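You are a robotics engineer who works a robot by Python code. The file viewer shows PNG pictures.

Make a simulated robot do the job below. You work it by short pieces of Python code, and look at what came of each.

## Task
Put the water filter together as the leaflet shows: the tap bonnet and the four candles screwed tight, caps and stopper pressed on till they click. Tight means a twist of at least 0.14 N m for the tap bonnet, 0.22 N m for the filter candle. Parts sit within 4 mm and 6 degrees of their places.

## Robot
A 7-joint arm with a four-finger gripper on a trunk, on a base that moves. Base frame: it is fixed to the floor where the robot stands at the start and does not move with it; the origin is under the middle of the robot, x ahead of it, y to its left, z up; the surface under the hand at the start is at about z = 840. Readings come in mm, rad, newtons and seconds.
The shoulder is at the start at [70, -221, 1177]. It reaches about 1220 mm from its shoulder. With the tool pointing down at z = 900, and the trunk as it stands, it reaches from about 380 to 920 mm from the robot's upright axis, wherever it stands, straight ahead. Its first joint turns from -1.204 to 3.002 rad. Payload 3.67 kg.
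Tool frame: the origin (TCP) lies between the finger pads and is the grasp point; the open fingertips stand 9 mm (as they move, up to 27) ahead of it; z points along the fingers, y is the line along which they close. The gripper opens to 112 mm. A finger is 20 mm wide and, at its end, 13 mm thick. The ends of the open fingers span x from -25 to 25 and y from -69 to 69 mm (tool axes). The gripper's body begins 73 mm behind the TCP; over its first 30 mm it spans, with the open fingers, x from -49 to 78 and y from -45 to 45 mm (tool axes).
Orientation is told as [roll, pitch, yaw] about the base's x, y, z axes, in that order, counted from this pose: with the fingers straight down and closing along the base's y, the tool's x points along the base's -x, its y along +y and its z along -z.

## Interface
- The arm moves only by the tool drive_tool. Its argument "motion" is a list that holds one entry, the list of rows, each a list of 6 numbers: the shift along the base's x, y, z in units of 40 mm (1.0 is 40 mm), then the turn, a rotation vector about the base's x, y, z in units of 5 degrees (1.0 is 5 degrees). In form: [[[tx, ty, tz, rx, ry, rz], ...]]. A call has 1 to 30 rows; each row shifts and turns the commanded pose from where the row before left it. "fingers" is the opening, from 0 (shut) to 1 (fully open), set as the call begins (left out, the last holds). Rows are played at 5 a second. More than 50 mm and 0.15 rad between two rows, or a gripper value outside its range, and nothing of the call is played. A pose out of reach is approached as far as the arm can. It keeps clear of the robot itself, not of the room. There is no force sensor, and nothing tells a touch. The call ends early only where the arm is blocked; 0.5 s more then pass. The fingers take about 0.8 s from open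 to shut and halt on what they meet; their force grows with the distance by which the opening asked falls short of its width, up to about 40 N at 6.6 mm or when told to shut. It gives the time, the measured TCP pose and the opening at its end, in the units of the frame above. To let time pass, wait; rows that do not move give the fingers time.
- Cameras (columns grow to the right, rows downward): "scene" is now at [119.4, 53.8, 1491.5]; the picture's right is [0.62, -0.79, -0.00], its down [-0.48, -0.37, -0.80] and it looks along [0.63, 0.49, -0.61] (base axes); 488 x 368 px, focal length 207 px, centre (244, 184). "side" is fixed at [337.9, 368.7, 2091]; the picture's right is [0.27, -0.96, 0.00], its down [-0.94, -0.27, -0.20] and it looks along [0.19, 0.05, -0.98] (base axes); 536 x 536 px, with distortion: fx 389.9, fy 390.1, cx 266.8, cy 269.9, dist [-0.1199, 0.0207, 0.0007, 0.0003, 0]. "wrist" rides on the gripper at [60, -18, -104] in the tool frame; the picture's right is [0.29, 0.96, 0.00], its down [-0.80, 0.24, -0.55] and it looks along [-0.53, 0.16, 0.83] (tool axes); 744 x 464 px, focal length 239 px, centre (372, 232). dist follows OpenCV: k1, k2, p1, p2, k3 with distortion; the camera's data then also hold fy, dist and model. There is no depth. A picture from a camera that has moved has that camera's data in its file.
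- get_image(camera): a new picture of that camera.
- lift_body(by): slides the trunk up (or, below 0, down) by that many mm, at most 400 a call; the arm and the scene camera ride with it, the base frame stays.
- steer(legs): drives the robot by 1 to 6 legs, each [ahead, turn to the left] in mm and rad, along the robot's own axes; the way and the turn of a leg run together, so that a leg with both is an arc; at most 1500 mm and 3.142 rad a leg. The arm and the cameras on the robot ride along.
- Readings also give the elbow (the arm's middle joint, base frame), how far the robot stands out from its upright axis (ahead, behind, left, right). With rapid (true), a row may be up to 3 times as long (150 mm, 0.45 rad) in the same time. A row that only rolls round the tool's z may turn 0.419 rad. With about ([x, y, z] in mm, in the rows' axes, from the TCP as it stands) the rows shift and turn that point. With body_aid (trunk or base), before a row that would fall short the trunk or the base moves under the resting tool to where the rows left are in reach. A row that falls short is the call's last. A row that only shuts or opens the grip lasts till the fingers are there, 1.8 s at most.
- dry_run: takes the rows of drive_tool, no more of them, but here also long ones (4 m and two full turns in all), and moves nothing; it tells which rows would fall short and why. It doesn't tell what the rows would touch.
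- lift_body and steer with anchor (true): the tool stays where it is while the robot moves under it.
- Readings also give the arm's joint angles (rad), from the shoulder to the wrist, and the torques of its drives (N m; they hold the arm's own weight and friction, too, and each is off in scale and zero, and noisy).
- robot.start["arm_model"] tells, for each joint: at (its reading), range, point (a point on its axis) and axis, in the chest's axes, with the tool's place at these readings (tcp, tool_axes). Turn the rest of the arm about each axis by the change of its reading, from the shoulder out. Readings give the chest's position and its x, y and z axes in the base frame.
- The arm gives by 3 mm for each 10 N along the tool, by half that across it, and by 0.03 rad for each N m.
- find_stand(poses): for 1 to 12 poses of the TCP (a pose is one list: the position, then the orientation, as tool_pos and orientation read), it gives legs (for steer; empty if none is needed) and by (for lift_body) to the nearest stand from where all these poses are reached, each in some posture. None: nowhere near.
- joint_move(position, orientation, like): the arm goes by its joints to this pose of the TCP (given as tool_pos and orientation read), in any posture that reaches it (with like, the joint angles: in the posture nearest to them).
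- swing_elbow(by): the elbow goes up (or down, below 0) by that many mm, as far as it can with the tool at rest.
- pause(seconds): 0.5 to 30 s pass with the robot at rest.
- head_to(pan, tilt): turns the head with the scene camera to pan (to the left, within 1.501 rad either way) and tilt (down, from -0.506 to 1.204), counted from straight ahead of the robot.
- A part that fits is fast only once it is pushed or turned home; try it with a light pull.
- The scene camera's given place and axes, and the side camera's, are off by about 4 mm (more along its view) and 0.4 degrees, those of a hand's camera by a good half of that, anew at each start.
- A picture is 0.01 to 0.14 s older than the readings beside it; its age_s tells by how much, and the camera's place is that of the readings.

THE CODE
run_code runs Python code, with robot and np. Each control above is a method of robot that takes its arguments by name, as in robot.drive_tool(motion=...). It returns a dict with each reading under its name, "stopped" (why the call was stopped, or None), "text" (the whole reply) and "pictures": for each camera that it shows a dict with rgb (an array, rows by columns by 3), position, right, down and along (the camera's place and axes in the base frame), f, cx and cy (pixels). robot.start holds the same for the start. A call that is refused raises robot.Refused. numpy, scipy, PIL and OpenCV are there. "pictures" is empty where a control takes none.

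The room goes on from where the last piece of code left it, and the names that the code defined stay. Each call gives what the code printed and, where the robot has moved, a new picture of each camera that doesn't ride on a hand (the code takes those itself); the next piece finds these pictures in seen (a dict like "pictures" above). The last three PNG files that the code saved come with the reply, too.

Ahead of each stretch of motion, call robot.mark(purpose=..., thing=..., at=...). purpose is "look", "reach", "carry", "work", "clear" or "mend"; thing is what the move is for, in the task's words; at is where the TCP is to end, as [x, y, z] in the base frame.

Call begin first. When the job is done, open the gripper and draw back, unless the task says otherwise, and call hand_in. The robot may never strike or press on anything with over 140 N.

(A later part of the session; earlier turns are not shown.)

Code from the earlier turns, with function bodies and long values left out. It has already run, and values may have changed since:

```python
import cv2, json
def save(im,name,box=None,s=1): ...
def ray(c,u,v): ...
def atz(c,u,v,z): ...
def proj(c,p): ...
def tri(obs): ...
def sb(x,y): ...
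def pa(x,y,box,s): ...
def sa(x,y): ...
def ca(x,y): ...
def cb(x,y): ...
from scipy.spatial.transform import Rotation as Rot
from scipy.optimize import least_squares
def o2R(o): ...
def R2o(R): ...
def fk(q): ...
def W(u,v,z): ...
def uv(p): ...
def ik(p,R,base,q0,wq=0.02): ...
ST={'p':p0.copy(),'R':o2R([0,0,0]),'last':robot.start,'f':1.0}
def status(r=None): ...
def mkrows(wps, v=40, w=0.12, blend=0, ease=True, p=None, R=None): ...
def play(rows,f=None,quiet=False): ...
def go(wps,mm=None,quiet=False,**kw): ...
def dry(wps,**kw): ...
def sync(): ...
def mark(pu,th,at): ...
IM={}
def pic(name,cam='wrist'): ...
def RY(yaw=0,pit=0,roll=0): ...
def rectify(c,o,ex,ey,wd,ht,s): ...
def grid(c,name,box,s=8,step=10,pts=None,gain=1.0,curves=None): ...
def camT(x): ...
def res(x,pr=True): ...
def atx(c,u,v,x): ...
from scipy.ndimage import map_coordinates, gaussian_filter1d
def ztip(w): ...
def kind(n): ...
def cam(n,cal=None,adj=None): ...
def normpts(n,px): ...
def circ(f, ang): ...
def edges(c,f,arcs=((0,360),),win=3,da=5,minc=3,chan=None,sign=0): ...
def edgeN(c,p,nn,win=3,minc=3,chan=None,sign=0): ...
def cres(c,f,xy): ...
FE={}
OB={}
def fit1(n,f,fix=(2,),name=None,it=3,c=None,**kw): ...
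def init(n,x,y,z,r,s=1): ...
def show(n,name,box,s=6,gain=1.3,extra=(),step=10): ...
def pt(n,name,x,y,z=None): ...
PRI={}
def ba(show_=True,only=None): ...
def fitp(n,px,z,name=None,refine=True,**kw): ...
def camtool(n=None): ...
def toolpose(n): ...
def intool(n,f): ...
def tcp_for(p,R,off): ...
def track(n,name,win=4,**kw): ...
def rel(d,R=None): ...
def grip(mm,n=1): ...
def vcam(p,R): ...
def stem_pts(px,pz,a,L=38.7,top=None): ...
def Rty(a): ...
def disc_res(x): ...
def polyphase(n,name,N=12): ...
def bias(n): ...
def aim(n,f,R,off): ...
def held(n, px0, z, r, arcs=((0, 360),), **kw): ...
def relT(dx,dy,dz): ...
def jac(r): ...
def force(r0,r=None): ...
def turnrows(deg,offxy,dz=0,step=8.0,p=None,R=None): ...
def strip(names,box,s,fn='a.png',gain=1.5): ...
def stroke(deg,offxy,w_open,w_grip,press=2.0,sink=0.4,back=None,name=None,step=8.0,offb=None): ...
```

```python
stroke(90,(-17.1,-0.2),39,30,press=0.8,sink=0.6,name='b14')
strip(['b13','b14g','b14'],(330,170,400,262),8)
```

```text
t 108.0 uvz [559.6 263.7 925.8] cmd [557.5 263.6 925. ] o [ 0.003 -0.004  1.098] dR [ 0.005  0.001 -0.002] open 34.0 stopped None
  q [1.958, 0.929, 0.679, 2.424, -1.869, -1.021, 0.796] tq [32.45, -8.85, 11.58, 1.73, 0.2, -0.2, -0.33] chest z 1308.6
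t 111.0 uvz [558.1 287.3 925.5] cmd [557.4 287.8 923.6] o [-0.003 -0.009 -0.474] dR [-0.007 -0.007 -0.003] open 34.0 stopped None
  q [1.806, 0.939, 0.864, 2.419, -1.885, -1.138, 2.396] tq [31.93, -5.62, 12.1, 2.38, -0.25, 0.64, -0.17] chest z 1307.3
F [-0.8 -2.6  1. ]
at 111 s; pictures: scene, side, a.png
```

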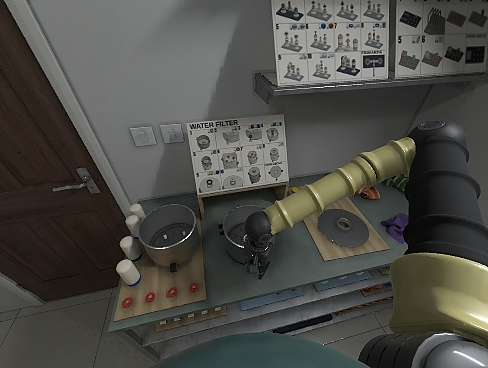

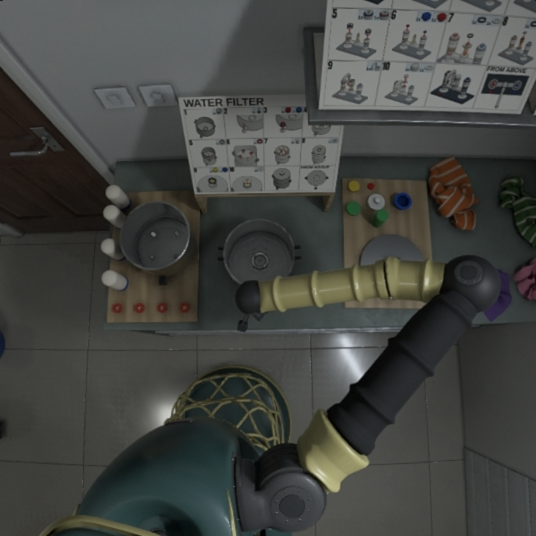

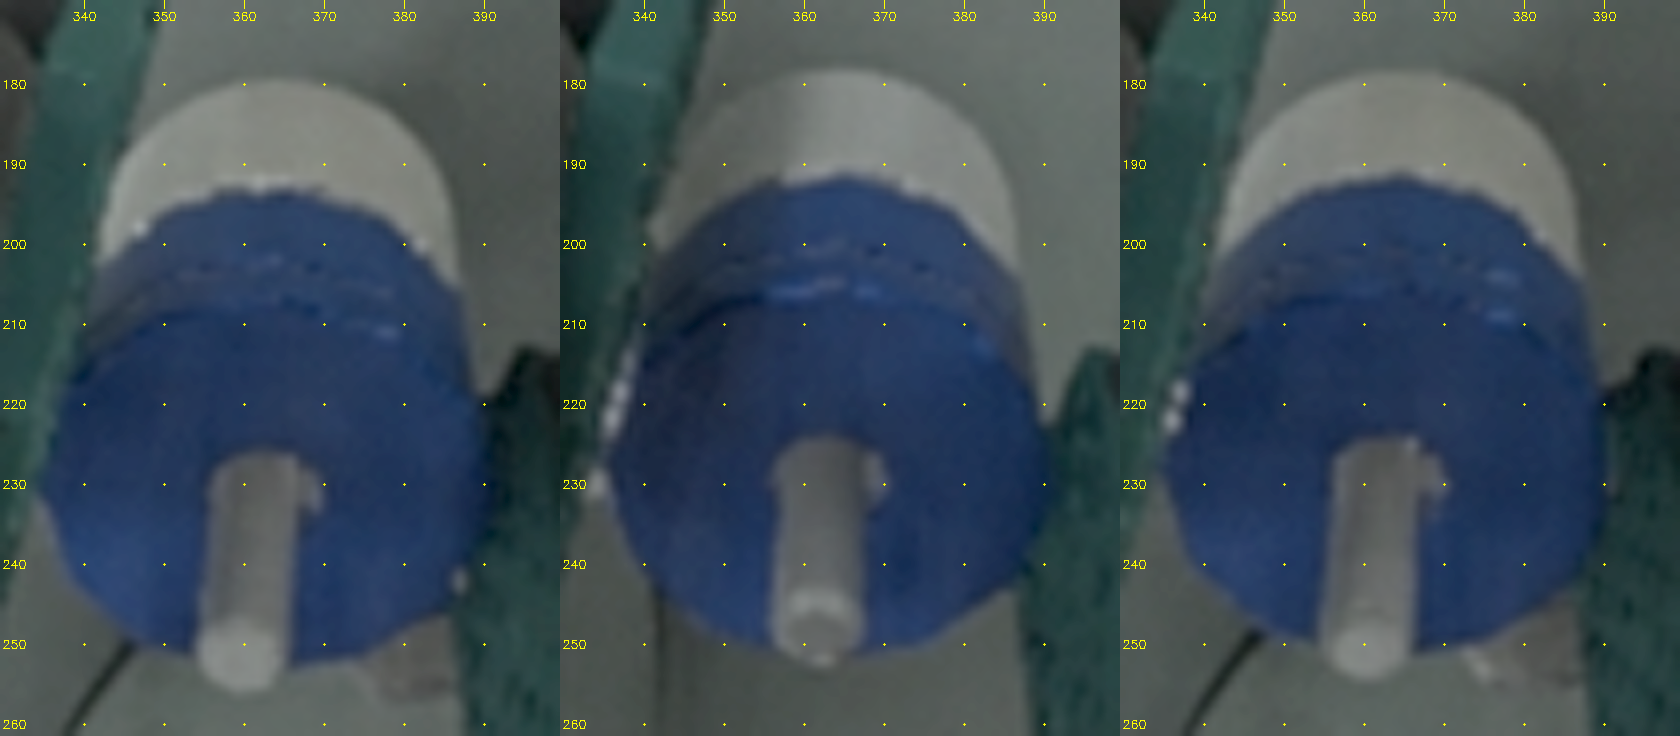

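```python
stroke(90,(-17.1,-0.2),39,30,press=0.6,sink=0.6,name='b15',offb=(-17.1,0.2))
strip(['b14','b15o','b15g','b15'],(330,170,400,262),6)
```

```text
t 115.1 uvz [559.3 265.  925.1] cmd [558.1 263.6 924.2] o [ 0.006 -0.002  1.102] dR [0.005 0.004 0.002] open 32.4 stopped None
  q [1.962, 0.927, 0.674, 2.424, -1.868, -1.016, 0.792] tq [32.56, -8.44, 12.26, 1.08, 0.12, -0.07, -0.11] chest z 1307.4
t 117.9 uvz [558.8 287.4 924.9] cmd [557.9 287.8 923. ] o [-0.005 -0.006 -0.481] dR [-0.007 -0.003 -0.01 ] open 32.4 stopped None
  q [1.794, 0.941, 0.874, 2.414, -1.881, -1.141, 2.396] tq [32.24, -6.05, 14.75, 1.69, -0.37, 0.56, -0.14] chest z 1308.5
F [-1.3 -2.3 -3.2]
at 118 s; pictures: scene, side, a.png
```

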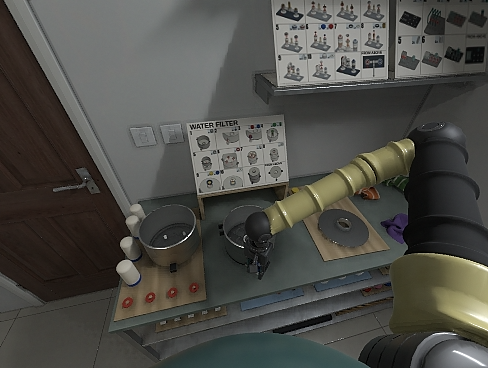

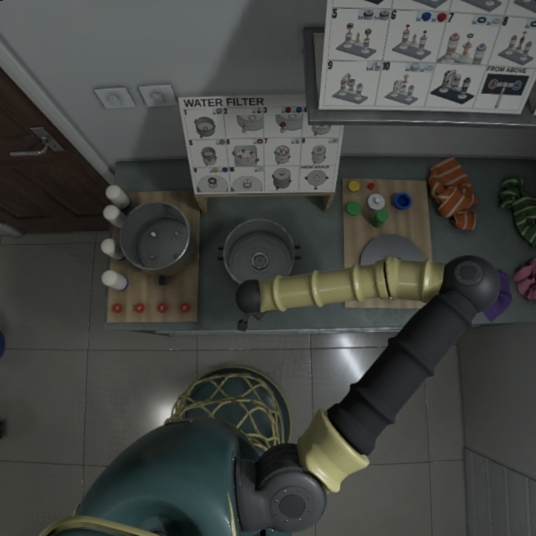

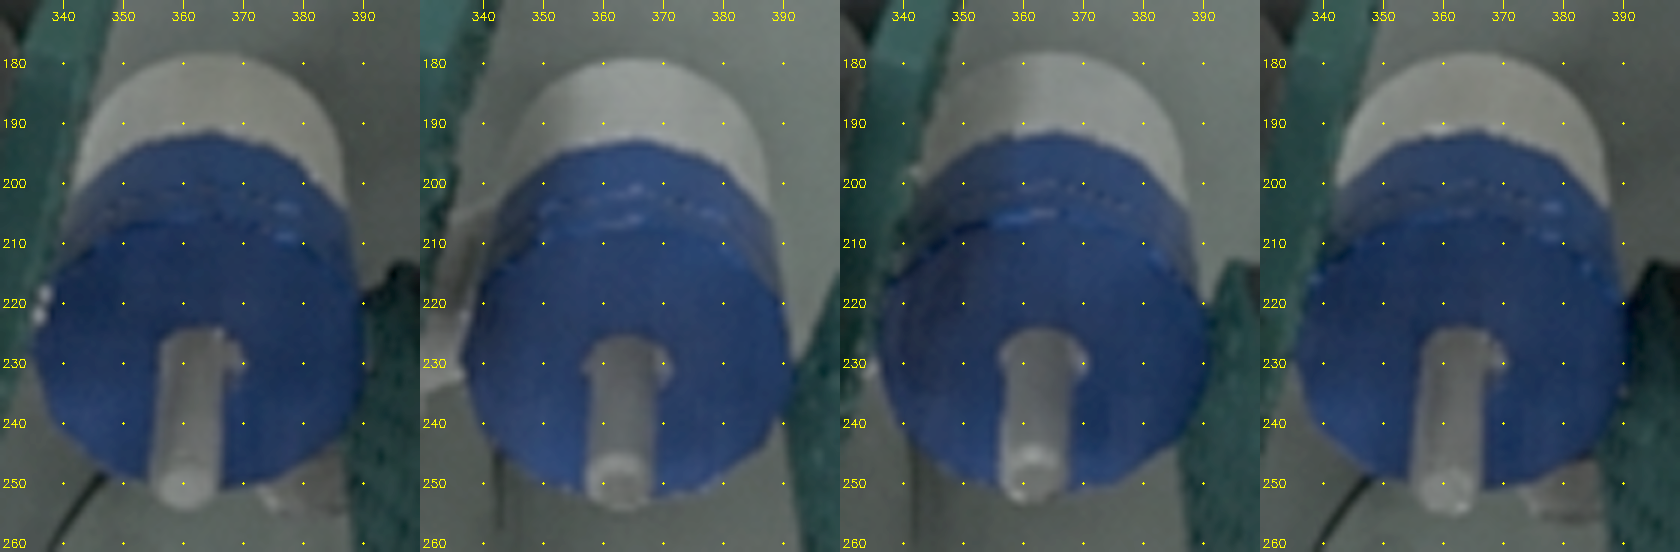

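```python
stroke(90,(-17.1,-0.2),39,30,press=0.4,sink=0.6,name='b16',offb=(-17.1,-0.8))
strip(['b15','b16o','b16g','b16'],(330,170,400,262),6)
```

```text
t 121.8 uvz [558.  265.4 924. ] cmd [557.2 263.6 923.4] o [ 0.    -0.002  1.097] dR [ 0.002 -0.001 -0.003] open 33.9 stopped None
  q [1.957, 0.922, 0.672, 2.424, -1.88, -1.016, 0.808] tq [32.06, -7.76, 11.93, 1.88, -0.11, -0.29, 0.02] chest z 1308.9
t 124.6 uvz [558.9 288.4 924. ] cmd [557.1 287.8 922.4] o [-0.003 -0.005 -0.473] dR [-0.005 -0.003 -0.002] open 33.9 stopped None
  q [1.81, 0.937, 0.86, 2.417, -1.878, -1.133, 2.391] tq [31.66, -4.86, 13.73, 2.46, -0.23, 0.19, -0.17] chest z 1306.8
F [-0.3 -1.3 -2.8]
at 125 s; pictures: scene, side, a.png
```

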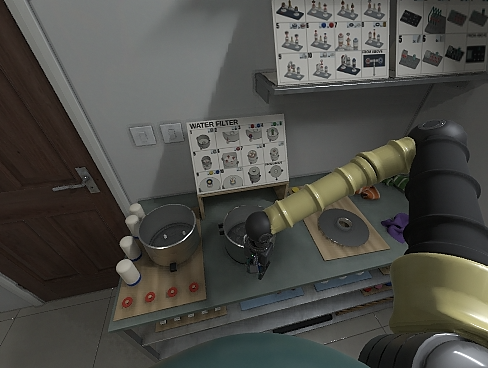

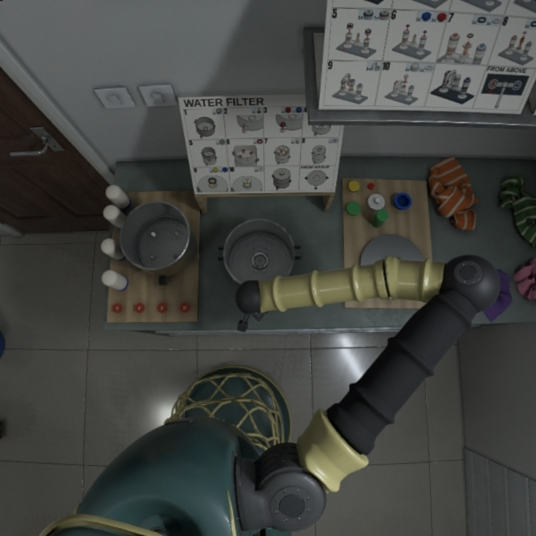

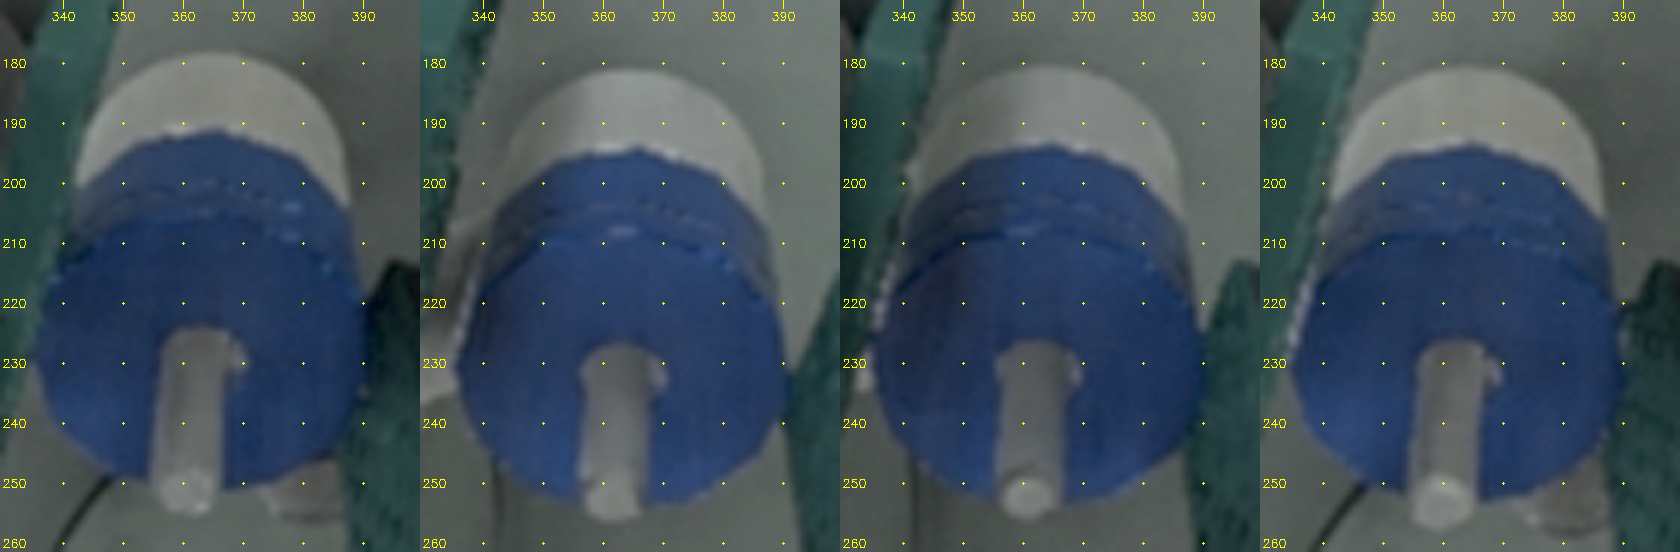

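```python
stroke(90,(-17.1,-0.2),39,30,press=0.4,sink=0.4,name='b17')
strip(['b16','b17o','b17g','b17'],(330,170,400,262),6)
```

```text
t 128.5 uvz [558.5 264.5 923.9] cmd [557.2 263.6 922.8] o [ 0.006 -0.006  1.096] dR [ 0.008  0.003 -0.004] open 32.4 stopped None
  q [1.951, 0.929, 0.674, 2.423, -1.88, -1.014, 0.803] tq [31.19, -8.57, 12.74, 1.37, 0.02, -0.39, -0.17] chest z 1310.1
t 131.3 uvz [558.8 288.  924.3] cmd [557.1 287.8 922. ] o [-0.006 -0.004 -0.468] dR [-0.007 -0.001  0.003] open 32.9 stopped None
  q [1.805, 0.939, 0.866, 2.416, -1.878, -1.138, 2.382] tq [31.8, -6.57, 13.23, 2.74, 0.2, 0.37, 0.0] chest z 1305.1
F [ 1.2 -2.3 -1.1]
at 131 s; pictures: scene, side, a.png
```

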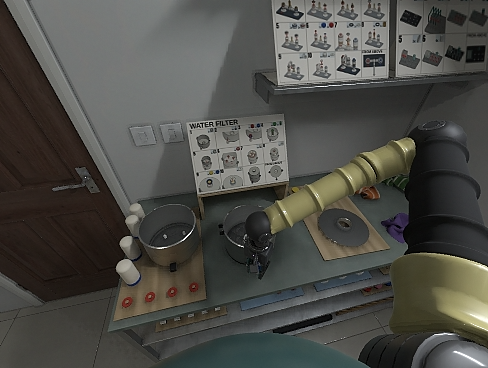

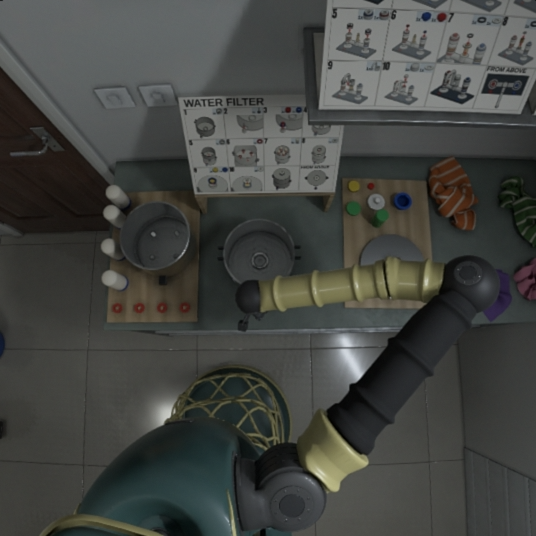

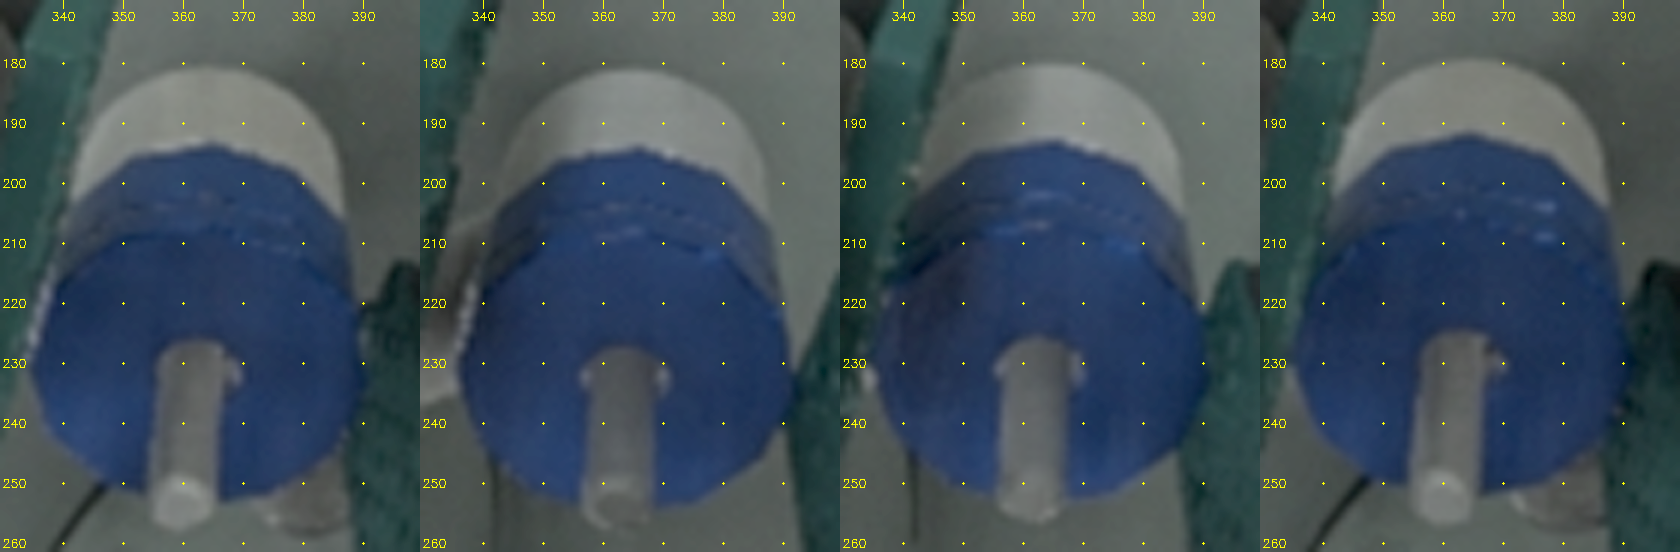

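```python
def relpose(n0,n1,regions,dbg=None):
    # pose of picture n1 against n0 by direct alignment; regions: list of (polygon px, z)
    c0=cam(n0);g0=cv2.GaussianBlur(cv2.cvtColor(IM[n0]['rgb'],cv2.COLOR_RGB2GRAY).astype(np.float32),(0,0),1.2);g1=cv2.GaussianBlur(cv2.cvtColor(IM[n1]['rgb'],cv2.COLOR_RGB2GRAY).astype(np.float32),(0,0),1.2)
    hp=lambda g: np.log(g+8)-cv2.GaussianBlur(np.log(g+8),(0,0),6)
    g0,g1=hp(g0),hp(g1)
    mag=np.hypot(cv2.Sobel(g0,cv2.CV_32F,1,0),cv2.Sobel(g0,cv2.CV_32F,0,1));P3=[];I0=[]
    for poly,z in regions:
        m=np.zeros(g0.shape,np.uint8);cv2.fillPoly(m,[np.array(poly,np.int32)],1)
        ys,xs=np.nonzero((m>0)&(mag>np.percentile(mag[m>0],80)))
        k=np.random.RandomState(0).permutation(len(xs))[:2500];xs,ys=xs[k],ys[k]
        d=c0['along']+((xs-c0['cx'])/c0['f'])[:,None]*c0['right']+((ys-c0['cy'])/c0['f'])[:,None]*c0['down']
        P3.append(c0['position']+d*((z-c0['position'][2])/d[:,2])[:,None]);I0.append(g0[ys,xs])
    P3=np.vstack(P3);I0=np.concatenate(I0)
    dR=IM[n1]['cmd_R']@IM[n0]['cmd_R'].T;pc=IM[n1]['cmd_p']+dR@(c0['position']-IM[n0]['cmd_p'])
    def f(x):
        R=Rot.from_rotvec(x[3:]/200).as_matrix()@dR
        c=dict(c0,position=pc+x[:3],right=R@c0['right'],down=R@c0['down'],along=R@c0['along']);q=proj(c,P3)
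        return np.r_[(map_coordinates(g1,[q[:,1],q[:,0]],order=1,mode='nearest')-I0),x*0.002]
    s=least_squares(f,np.zeros(6),diff_step=None,x_scale=1,loss='soft_l1',f_scale=0.03,jac=lambda x:np.array([(f(x+e*.05)-f(x-e*.05))/.1 for e in np.eye(6)]).T)
    return uv(s.x[:3]).round(2),(s.x[3:]/200).round(4)
REG=[([(5,5),(290,5),(300,80),(170,165),(5,265)],0),([(640,5),(740,5),(740,330),(625,340)],849),([(5,345),(140,275),(175,305),(90,385),(5,385)],855),([(470,0),(490,8),(10,298),(3,283)],840)]
for n in ['b12','b13','b14','b15','b17']: print(n,relpose('b16',n,REG))
save(IM['b17'],'a.png',None,1.5)
```

```text
b12 (array([-0.2 , -0.39, -1.39]), array([ 0.0067,  0.0008, -0.0045]))
b13 (array([-0.7 ,  0.23, -0.75]), array([-0.0004, -0.0039, -0.0016]))
b14 (array([-0.38, -0.06,  0.34]), array([-0.0011, -0.0051, -0.0025]))
b15 (array([0.5 , 0.25, 0.03]), array([-0.0022, -0.0002, -0.0095]))
b17 (array([ 0.79, -0.57, -0.34]), array([-0.0026, -0.0001,  0.003 ]))
at 131 s; pictures: a.png
```

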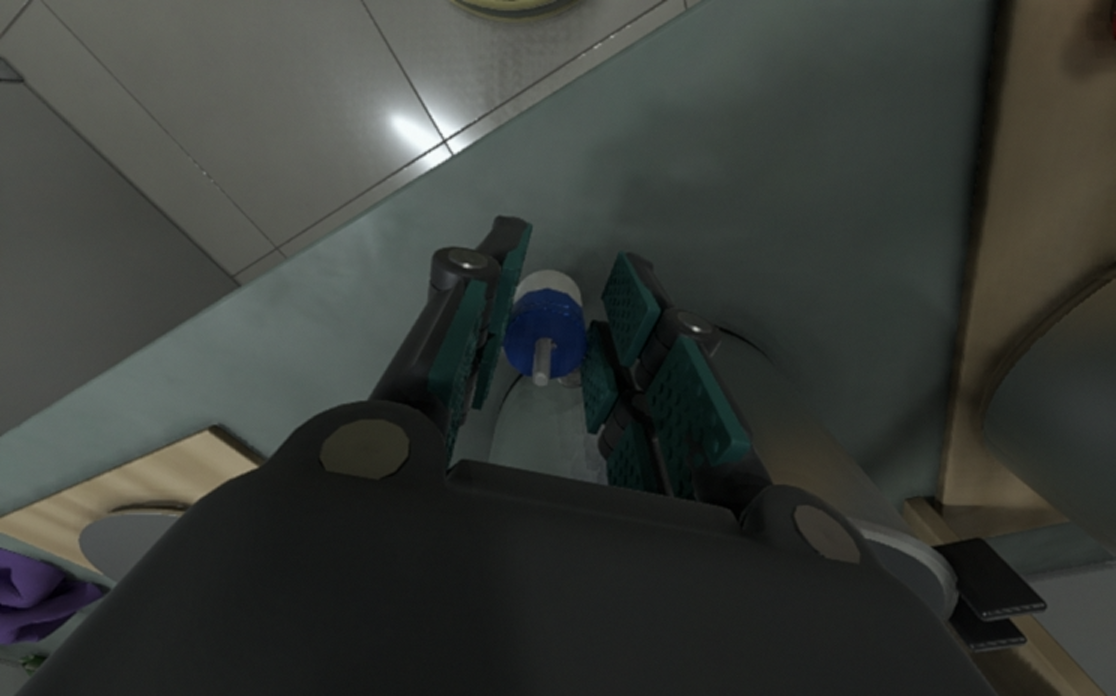

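```python
play(turnrows(-3,(-16,-0.2),step=1.5),27/112)
pic('b18');print(relpose('b17','b18',REG))
strip(['b17','b18'],(330,170,400,262),8)
```

```text
t 132.1 uvz [558.6 288.1 922.9] cmd [557.7 288.4 922. ] o [-0.002 -0.001 -0.517] dR [-0.002  0.     0.007] open 32.9 stopped None
  q [1.803, 0.942, 0.869, 2.416, -1.876, -1.134, 2.428] tq [31.94, -6.5, 11.95, 2.46, 0.28, 0.42, 0.33] chest z 1305.0
(array([-0.32, -0.95,  0.3 ]), array([0.0056, 0.0013, 0.0038]))
at 132 s; pictures: scene, side, a.png
```

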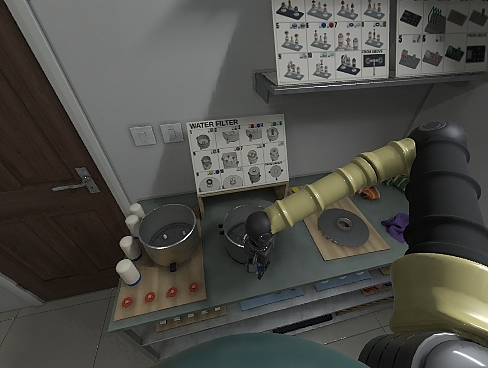

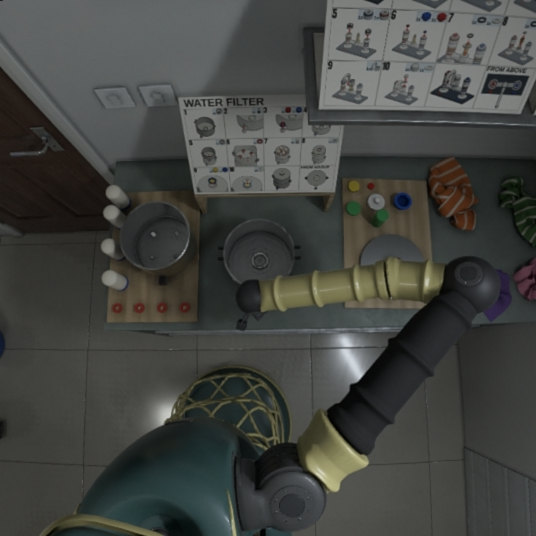

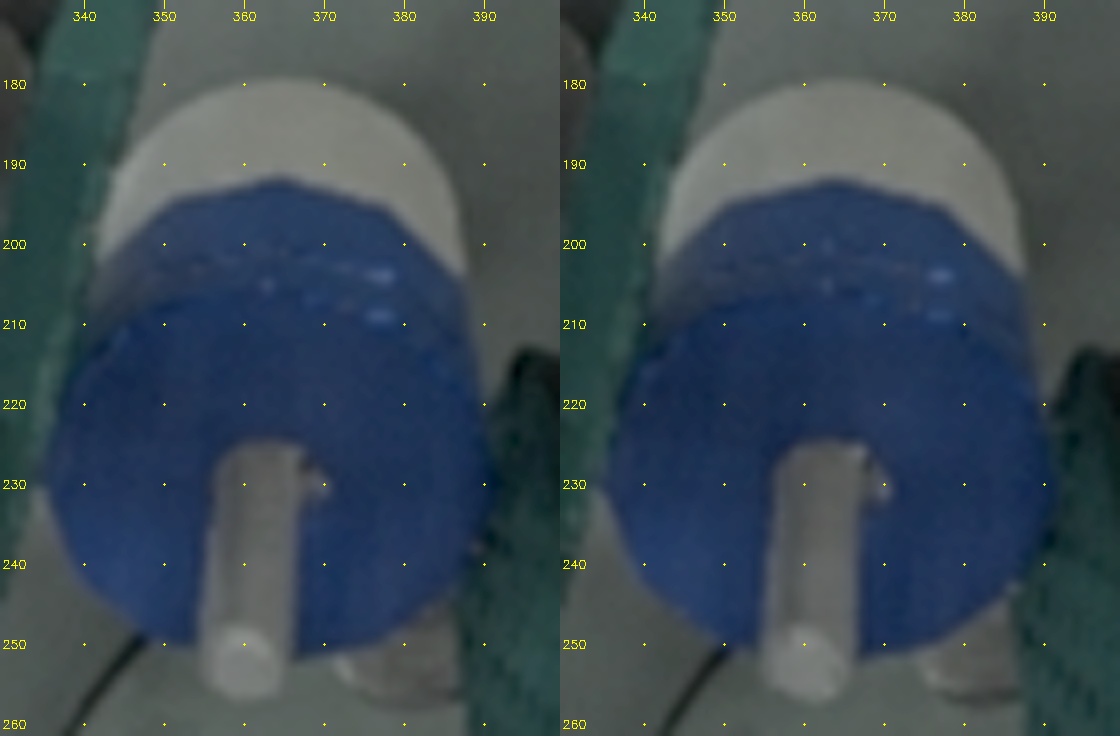

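```python
mark('clear','tap bonnet',ST['p']+W(0,0,70))
p_ax=ST['p']+ST['R']@np.array([-17,-0.3,0])
Ra=RY(np.radians(-35))
play([[0]*6],39/112,quiet=True)
go([(p_ax-Ra@np.array([-17,-0.3,0])+W(0,0,45),Ra),(W(556,280,1005),RY(np.radians(-20)))],v=25,blend=15)
pic('b19')
Rr=RY(np.radians(16))
tg=tcp_for(W(969-0.7,-108-1,861+20),Rr,(0,-0.7,27))
mark('reach','red cap',tg-W(0,0,28))
wps=[(W(620,150,1025),RY(np.radians(-10))),(W(900,-95,1000),Rr),(tg+W(0,0,35),None),(tg,None)]
dry(wps,blend=45)
go(wps,blend=45,mm=30)
c=pic('r0');grid(c,'a.png',(320,130,440,240),10,gain=1.3);grid(IM['b19'],'b.png',(330,140,410,220),10)
```

```text
t 134.5 uvz [ 557.1  280.7 1005.5] cmd [ 556.  280. 1005.] o [ 0.003 -0.002 -0.056] dR [ 0.003 -0.002 -0.004] open 39.0 stopped None
  q [1.972, 1.002, 0.897, 2.475, -1.7, -1.199, 1.901] tq [30.17, -10.09, 12.68, -0.46, 0.22, 0.2, -0.09] chest z 1305.9
19 every row is in reach
t 139.4 uvz [ 969.9 -106.9  909.5] cmd [ 968.1 -108.3  908. ] o [ 0.    -0.005  0.574] dR [ 0.003 -0.004 -0.002] open 30.0 stopped None
  q [1.719, 0.977, 0.895, 1.148, -1.241, -1.107, -0.087] tq [43.25, -6.5, 13.18, -6.73, 0.08, -0.03, -0.08] chest z 1309.5
at 139 s; pictures: scene, side, a.png, b.png
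```

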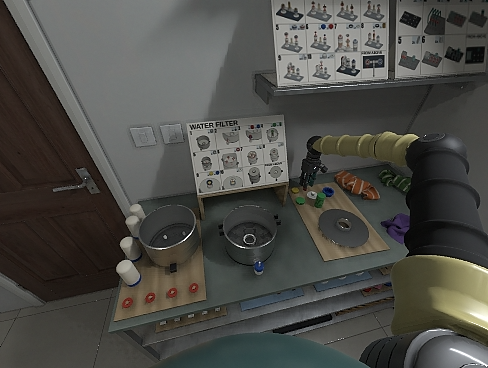

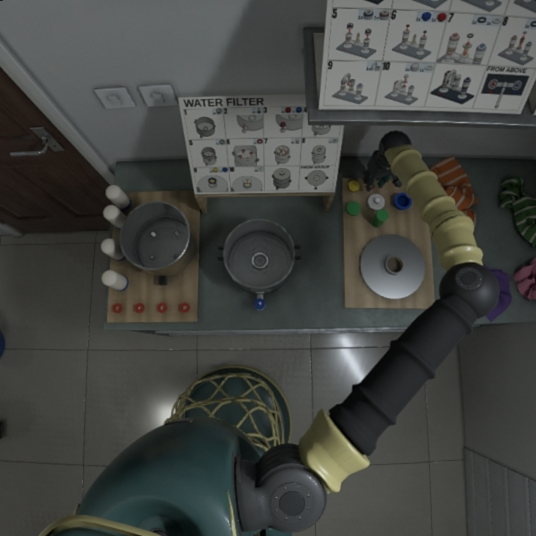

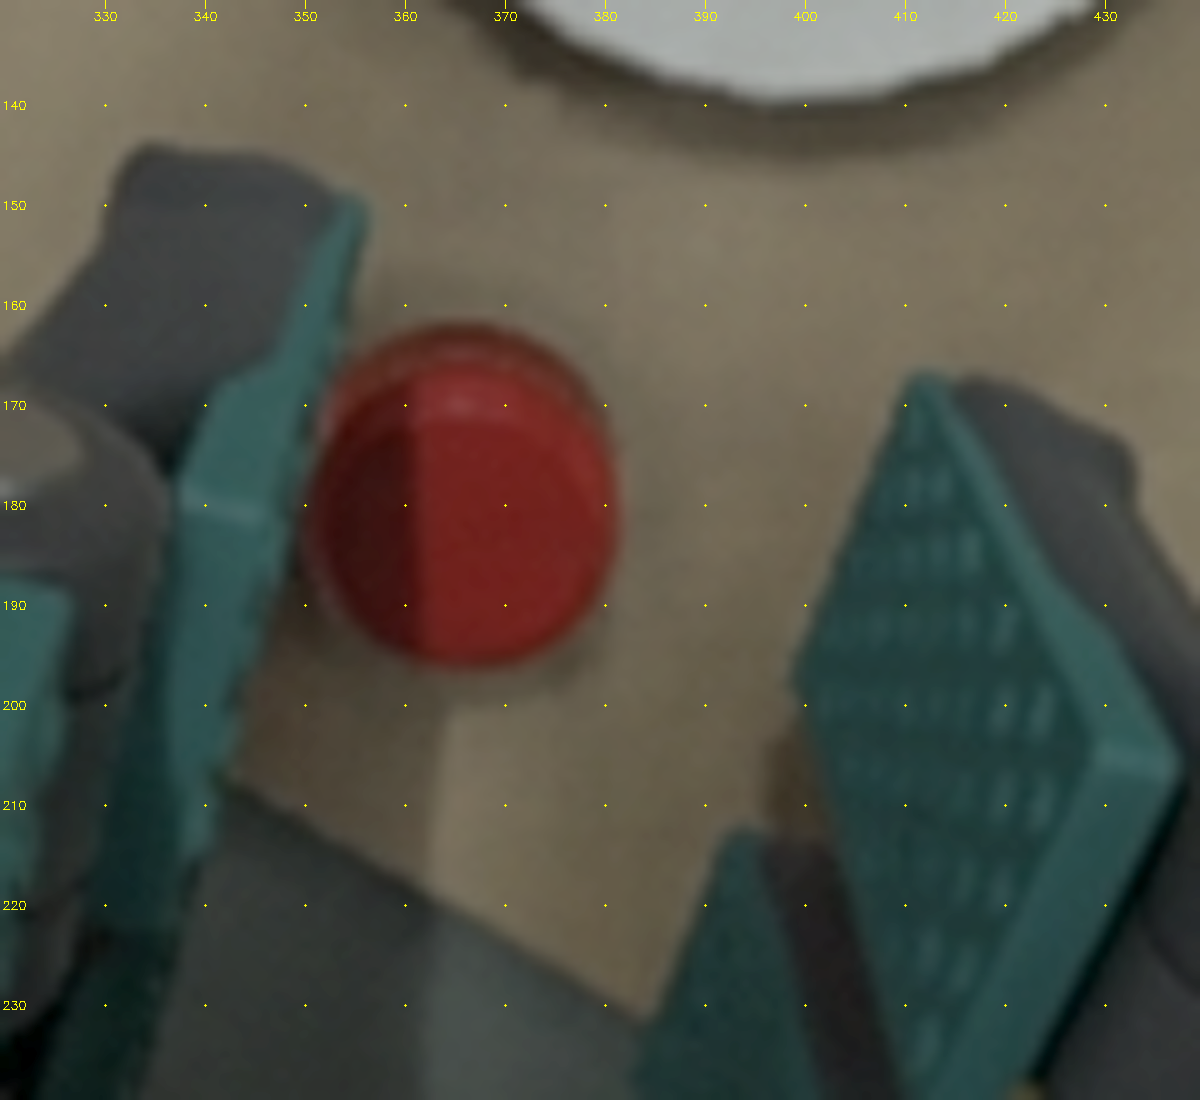

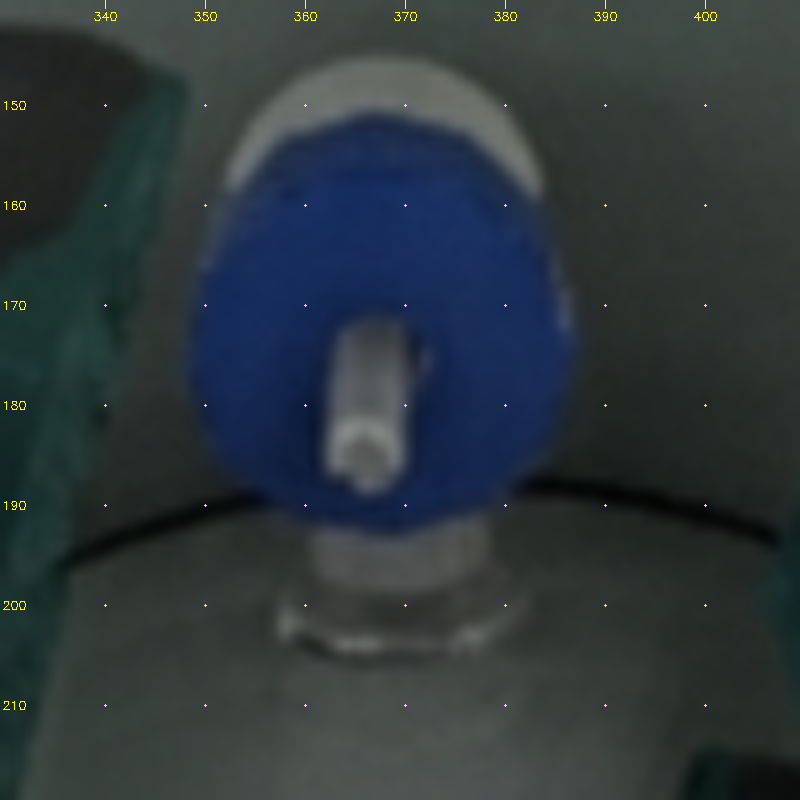

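```python
track('r0','stop_top',win=4)
FE['red_top']=np.array(init('r0',366,183,858,10.8))
fit1('r0',FE['red_top'],name='red_top',arcs=((-70,100),),da=8,win=2,chan=(1,-1,0))
fit1('r0',init('r0',366,176.5,849,11),name='red_bot',arcs=((120,260),),da=8,win=2,chan=(1,-1,0),fix=(2,3))
fitp('l1',[(221.5,19.5),(225,16.6),(230,18),(234.5,23.5),(237,30)],849,'red_bot',refine=False)
PRI['red_bot','red_top']=((.1,.1,30),[0,0,-9])
track('r0','yel_top',win=4,arcs=((60,300),))
fit1('b19',init('b19',367.7,174.8,907,16.5),name='bonf_top',arcs=((-110,110),),chan=(-1,0,1),win=2)
pt('b19','stem2_top',366,185,929);pt('b17','stem2_top',360,252.3);pt('b17g','stem2_top',361.8,252.3)
for n,c0 in [('b17',(363,229.5)),('b17o',(364,232))]:
    fit1(n,init(n,*c0,907,16.5),name='bonf_top',arcs=((-110,110),),chan=(-1,0,1),win=2,minc=1.5)
ba(only=['red','stop','yel','bonf','stem2'])
print(intool('r0',FE['red_top']).round(2),intool('r0',FE['red_bot']).round(2),uv(toolpose('r0')[0]))
show('r0','a.png',(300,20,560,240),5)
```

```text
r0 stop_top [ 913.15 -123.14  858.81   28.81] n 69 / 72 rms 0.26
r0 red_top [ 972.25 -110.58  858.     11.06] n 20 / 22 rms 0.24
r0 red_bot [ 973.11 -110.75  849.     11.  ] n 17 / 18 rms 0.36
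l1 red_bot [ 970.93 -110.37  849.     10.15]
r0 yel_top [971.89 -51.21 858.51  19.4 ] n 14 / 24 rms 0.37
b19 bonf_top [569.83 276.2  907.    16.73] n 44 / 44 rms 0.28
b17 bonf_top [570.2  275.34 907.    16.83] n 38 / 40 rms 0.35
b17o bonf_top [570.8  277.08 907.    16.87] n 36 / 39 rms 0.36
wrist cal [0.4498 1.9599 0.5671 0.004  0.0006 0.001 ] sd [0.5035 0.7443 0.8076 0.0014 0.0014 0.0013]
bonf_top   [569.6 276.3 909.1  16.5] sd [0.7 0.7 1.8 0.2] 3
red_bot    [ 973.  -110.8  847.5   10.6] sd [0.7 0.6 1.3 0.2] 2
red_c      [ 973.  -110.7  857.5] sd [0.7 0.6 1.3] 2
red_top    [ 973.  -110.7  857.5   10.8] sd [0.7 0.6 1.3 0.2] 2
stem2_top  [569.8 275.4 929.4] sd [0.7 0.7 1.7] 3
stop_knob  [ 913.2 -123.7  874.     8.3] sd [0.6 0.6 1.1 0.1] 2
stop_top   [ 913.3 -123.6  859.    28.8] sd [0.6 0.6 1.1 0.1] 4
yel_top    [972.3 -51.1 858.   19.6] sd [0.7 0.6 1.1 0.1] 4
  big ('t1', 'cup_in') 5.1
  big ('p5', 'tap_top') 4.5
[-1.29 -4.31 51.76] [-1.24 -4.38 61.76] [ 970.35496222 -107.04067649  909.21355893]
at 139 s; pictures: a.png
```

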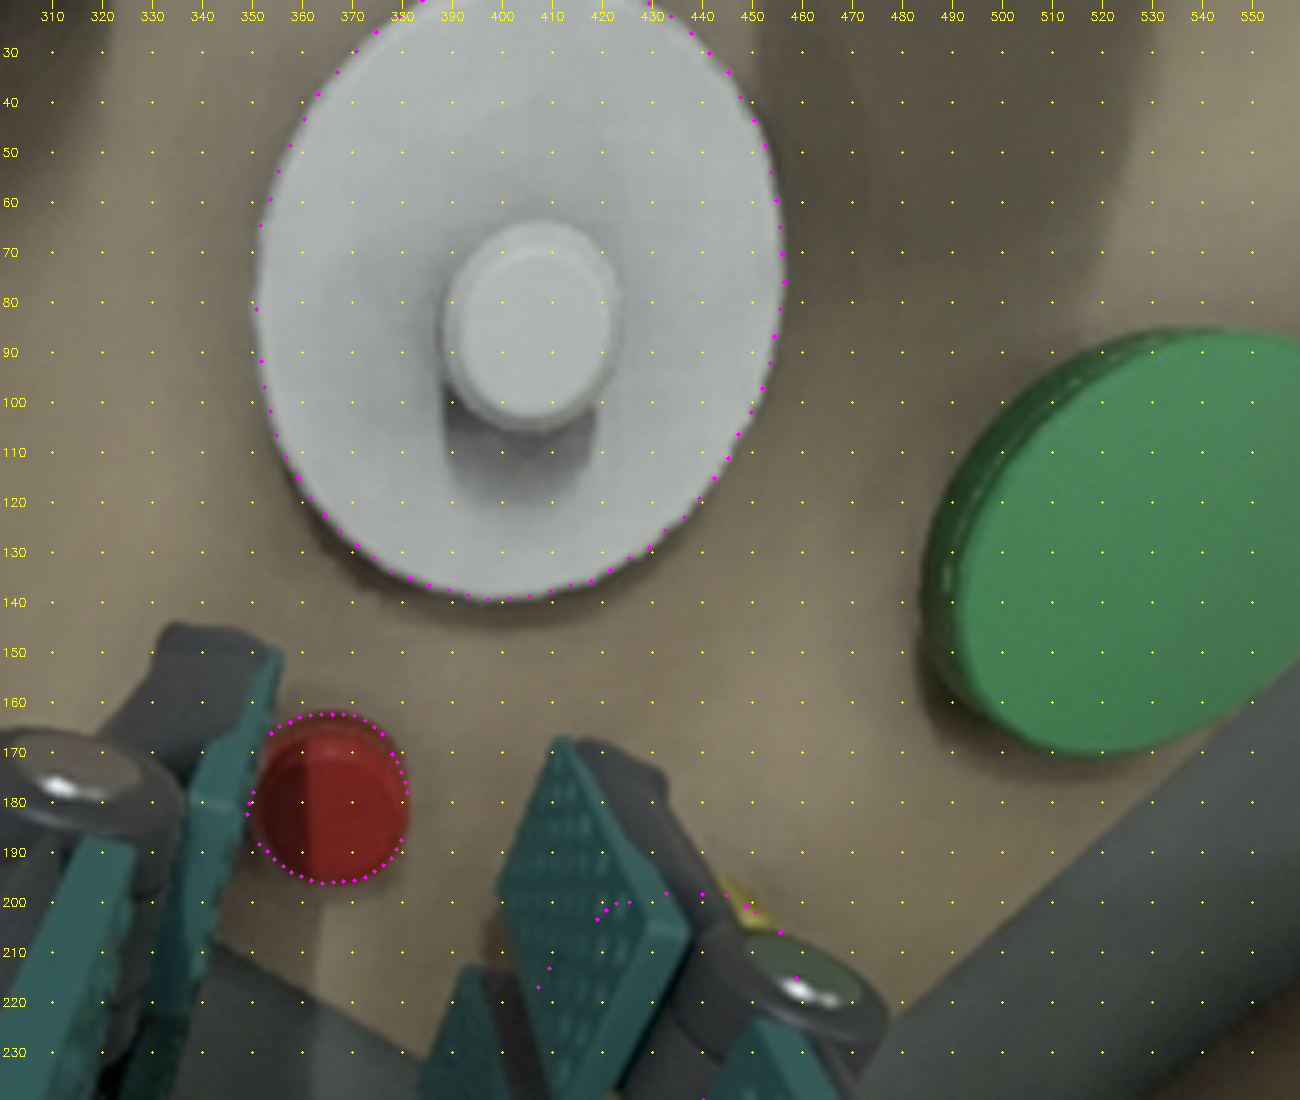

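```python
del OB['r0','yel_top']
tg=aim('r0',FE['red_bot'],Rr,(-0.6,-0.7,29.6))
go([(tg+W(0,0,16),Rr),(tg,None)],v=10,mm=28,blend=6)
pic('r1o')
grip(14)
c=pic('r1');strip(['r1o','r1'],(335,160,415,240),10)
```

```text
t 141.0 uvz [ 973.1 -110.2  877.6] cmd [ 970.  -111.6  875.8] o [ 0.002 -0.005  0.574] dR [ 0.004 -0.003 -0.002] open 28.5 stopped None
  q [1.674, 0.956, 0.89, 1.107, -1.216, -1.072, -0.113] tq [43.98, -4.4, 13.83, -7.09, 0.09, 0.02, -0.05] chest z 1304.9
t 142.1 uvz [ 972.1 -111.5  876.3] cmd [ 970.  -111.6  875.8] o [ 0.005 -0.003  0.572] dR [ 0.006  0.    -0.004] open 19.1 stopped None
  q [1.676, 0.958, 0.89, 1.108, -1.215, -1.072, -0.115] tq [43.89, -4.75, 14.11, -7.03, 0.09, 0.02, -0.23] chest z 1304.8
at 142 s; pictures: scene, side, a.png
```

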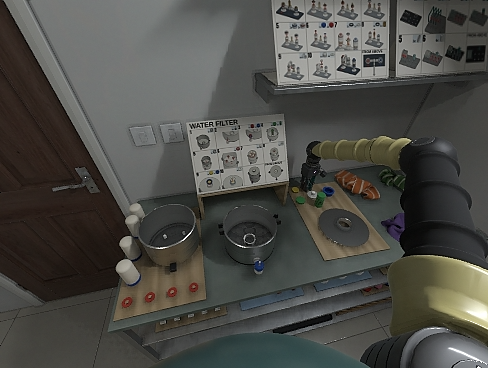

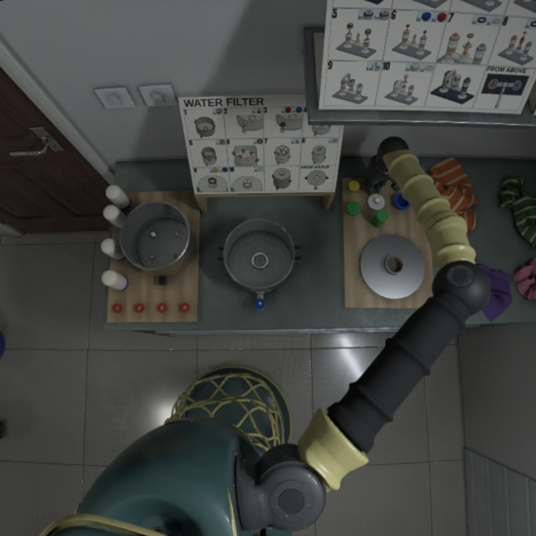

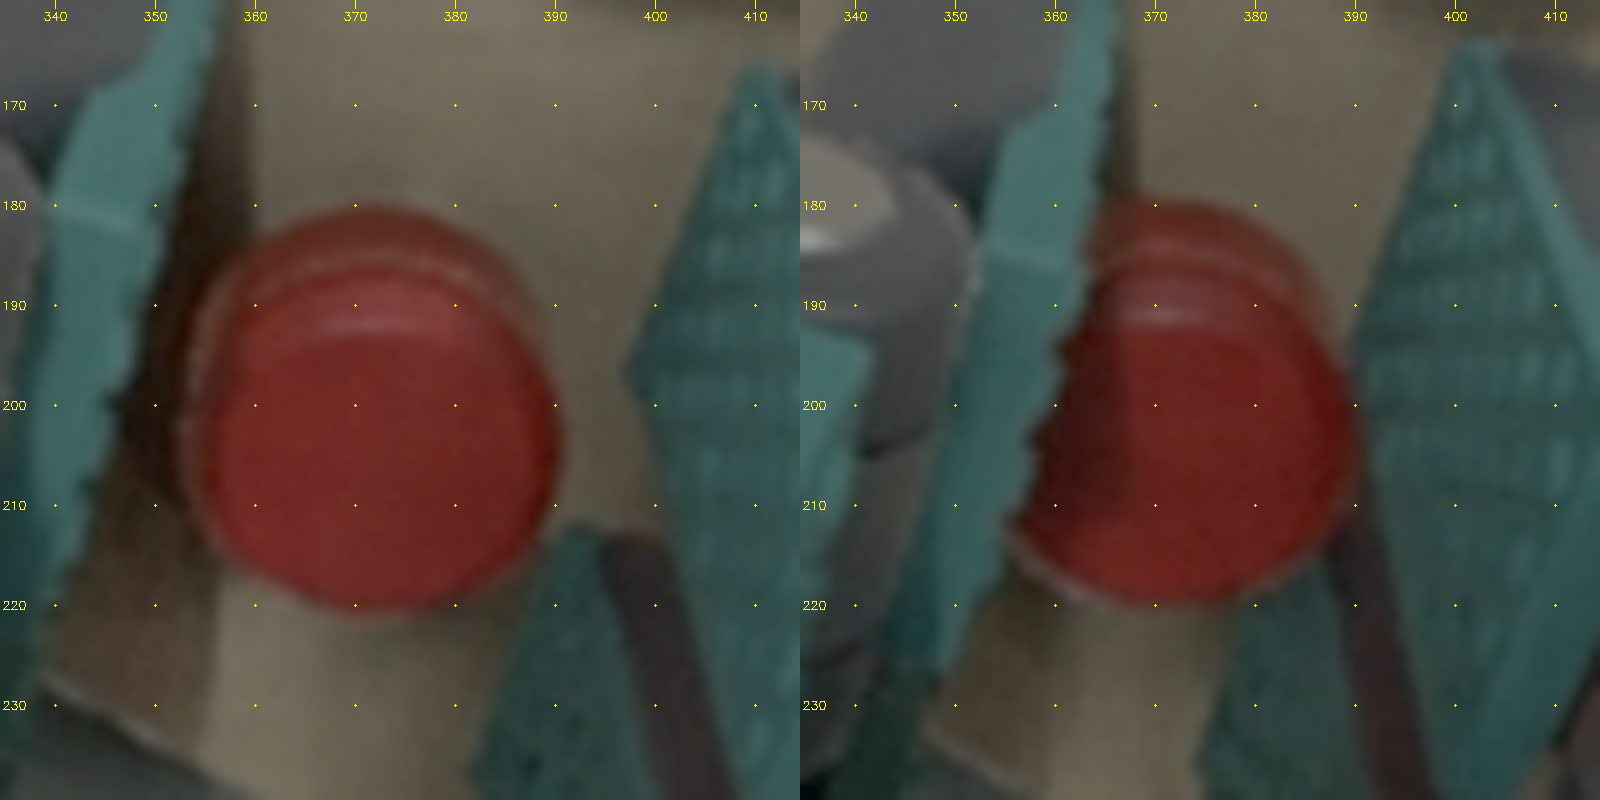

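```python
Rr=RY(0)
tg=tcp_for(W(569.8-0.6,275.4-0.7,929.4+26),Rr,(-0.6,-0.7,29.6))
mark('carry','red cap',tg-W(0,0,32))
wps=[rel((0,0,80)),(W(880,-30,1020),RY(np.radians(12))),(tg+W(0,-25,38),Rr),(tg,None)]
dry(wps,blend=45)
go(wps,blend=45)
c=pic('r2');grid(c,'a.png',(335,130,415,230),13,gain=1.3)
```

```text
20 every row is in reach
t 147.2 uvz [570.9 275.7 986.9] cmd [568.6 275.4 985. ] o [ 0.002 -0.002  0.295] dR [ 0.002 -0.001 -0.002] open 19.1 stopped None
  q [1.962, 0.988, 0.85, 2.438, -1.735, -1.155, 1.534] tq [28.99, -9.88, 12.65, -0.52, 0.15, 0.14, -0.24] chest z 1309.9
at 147 s; pictures: scene, side, a.png
```

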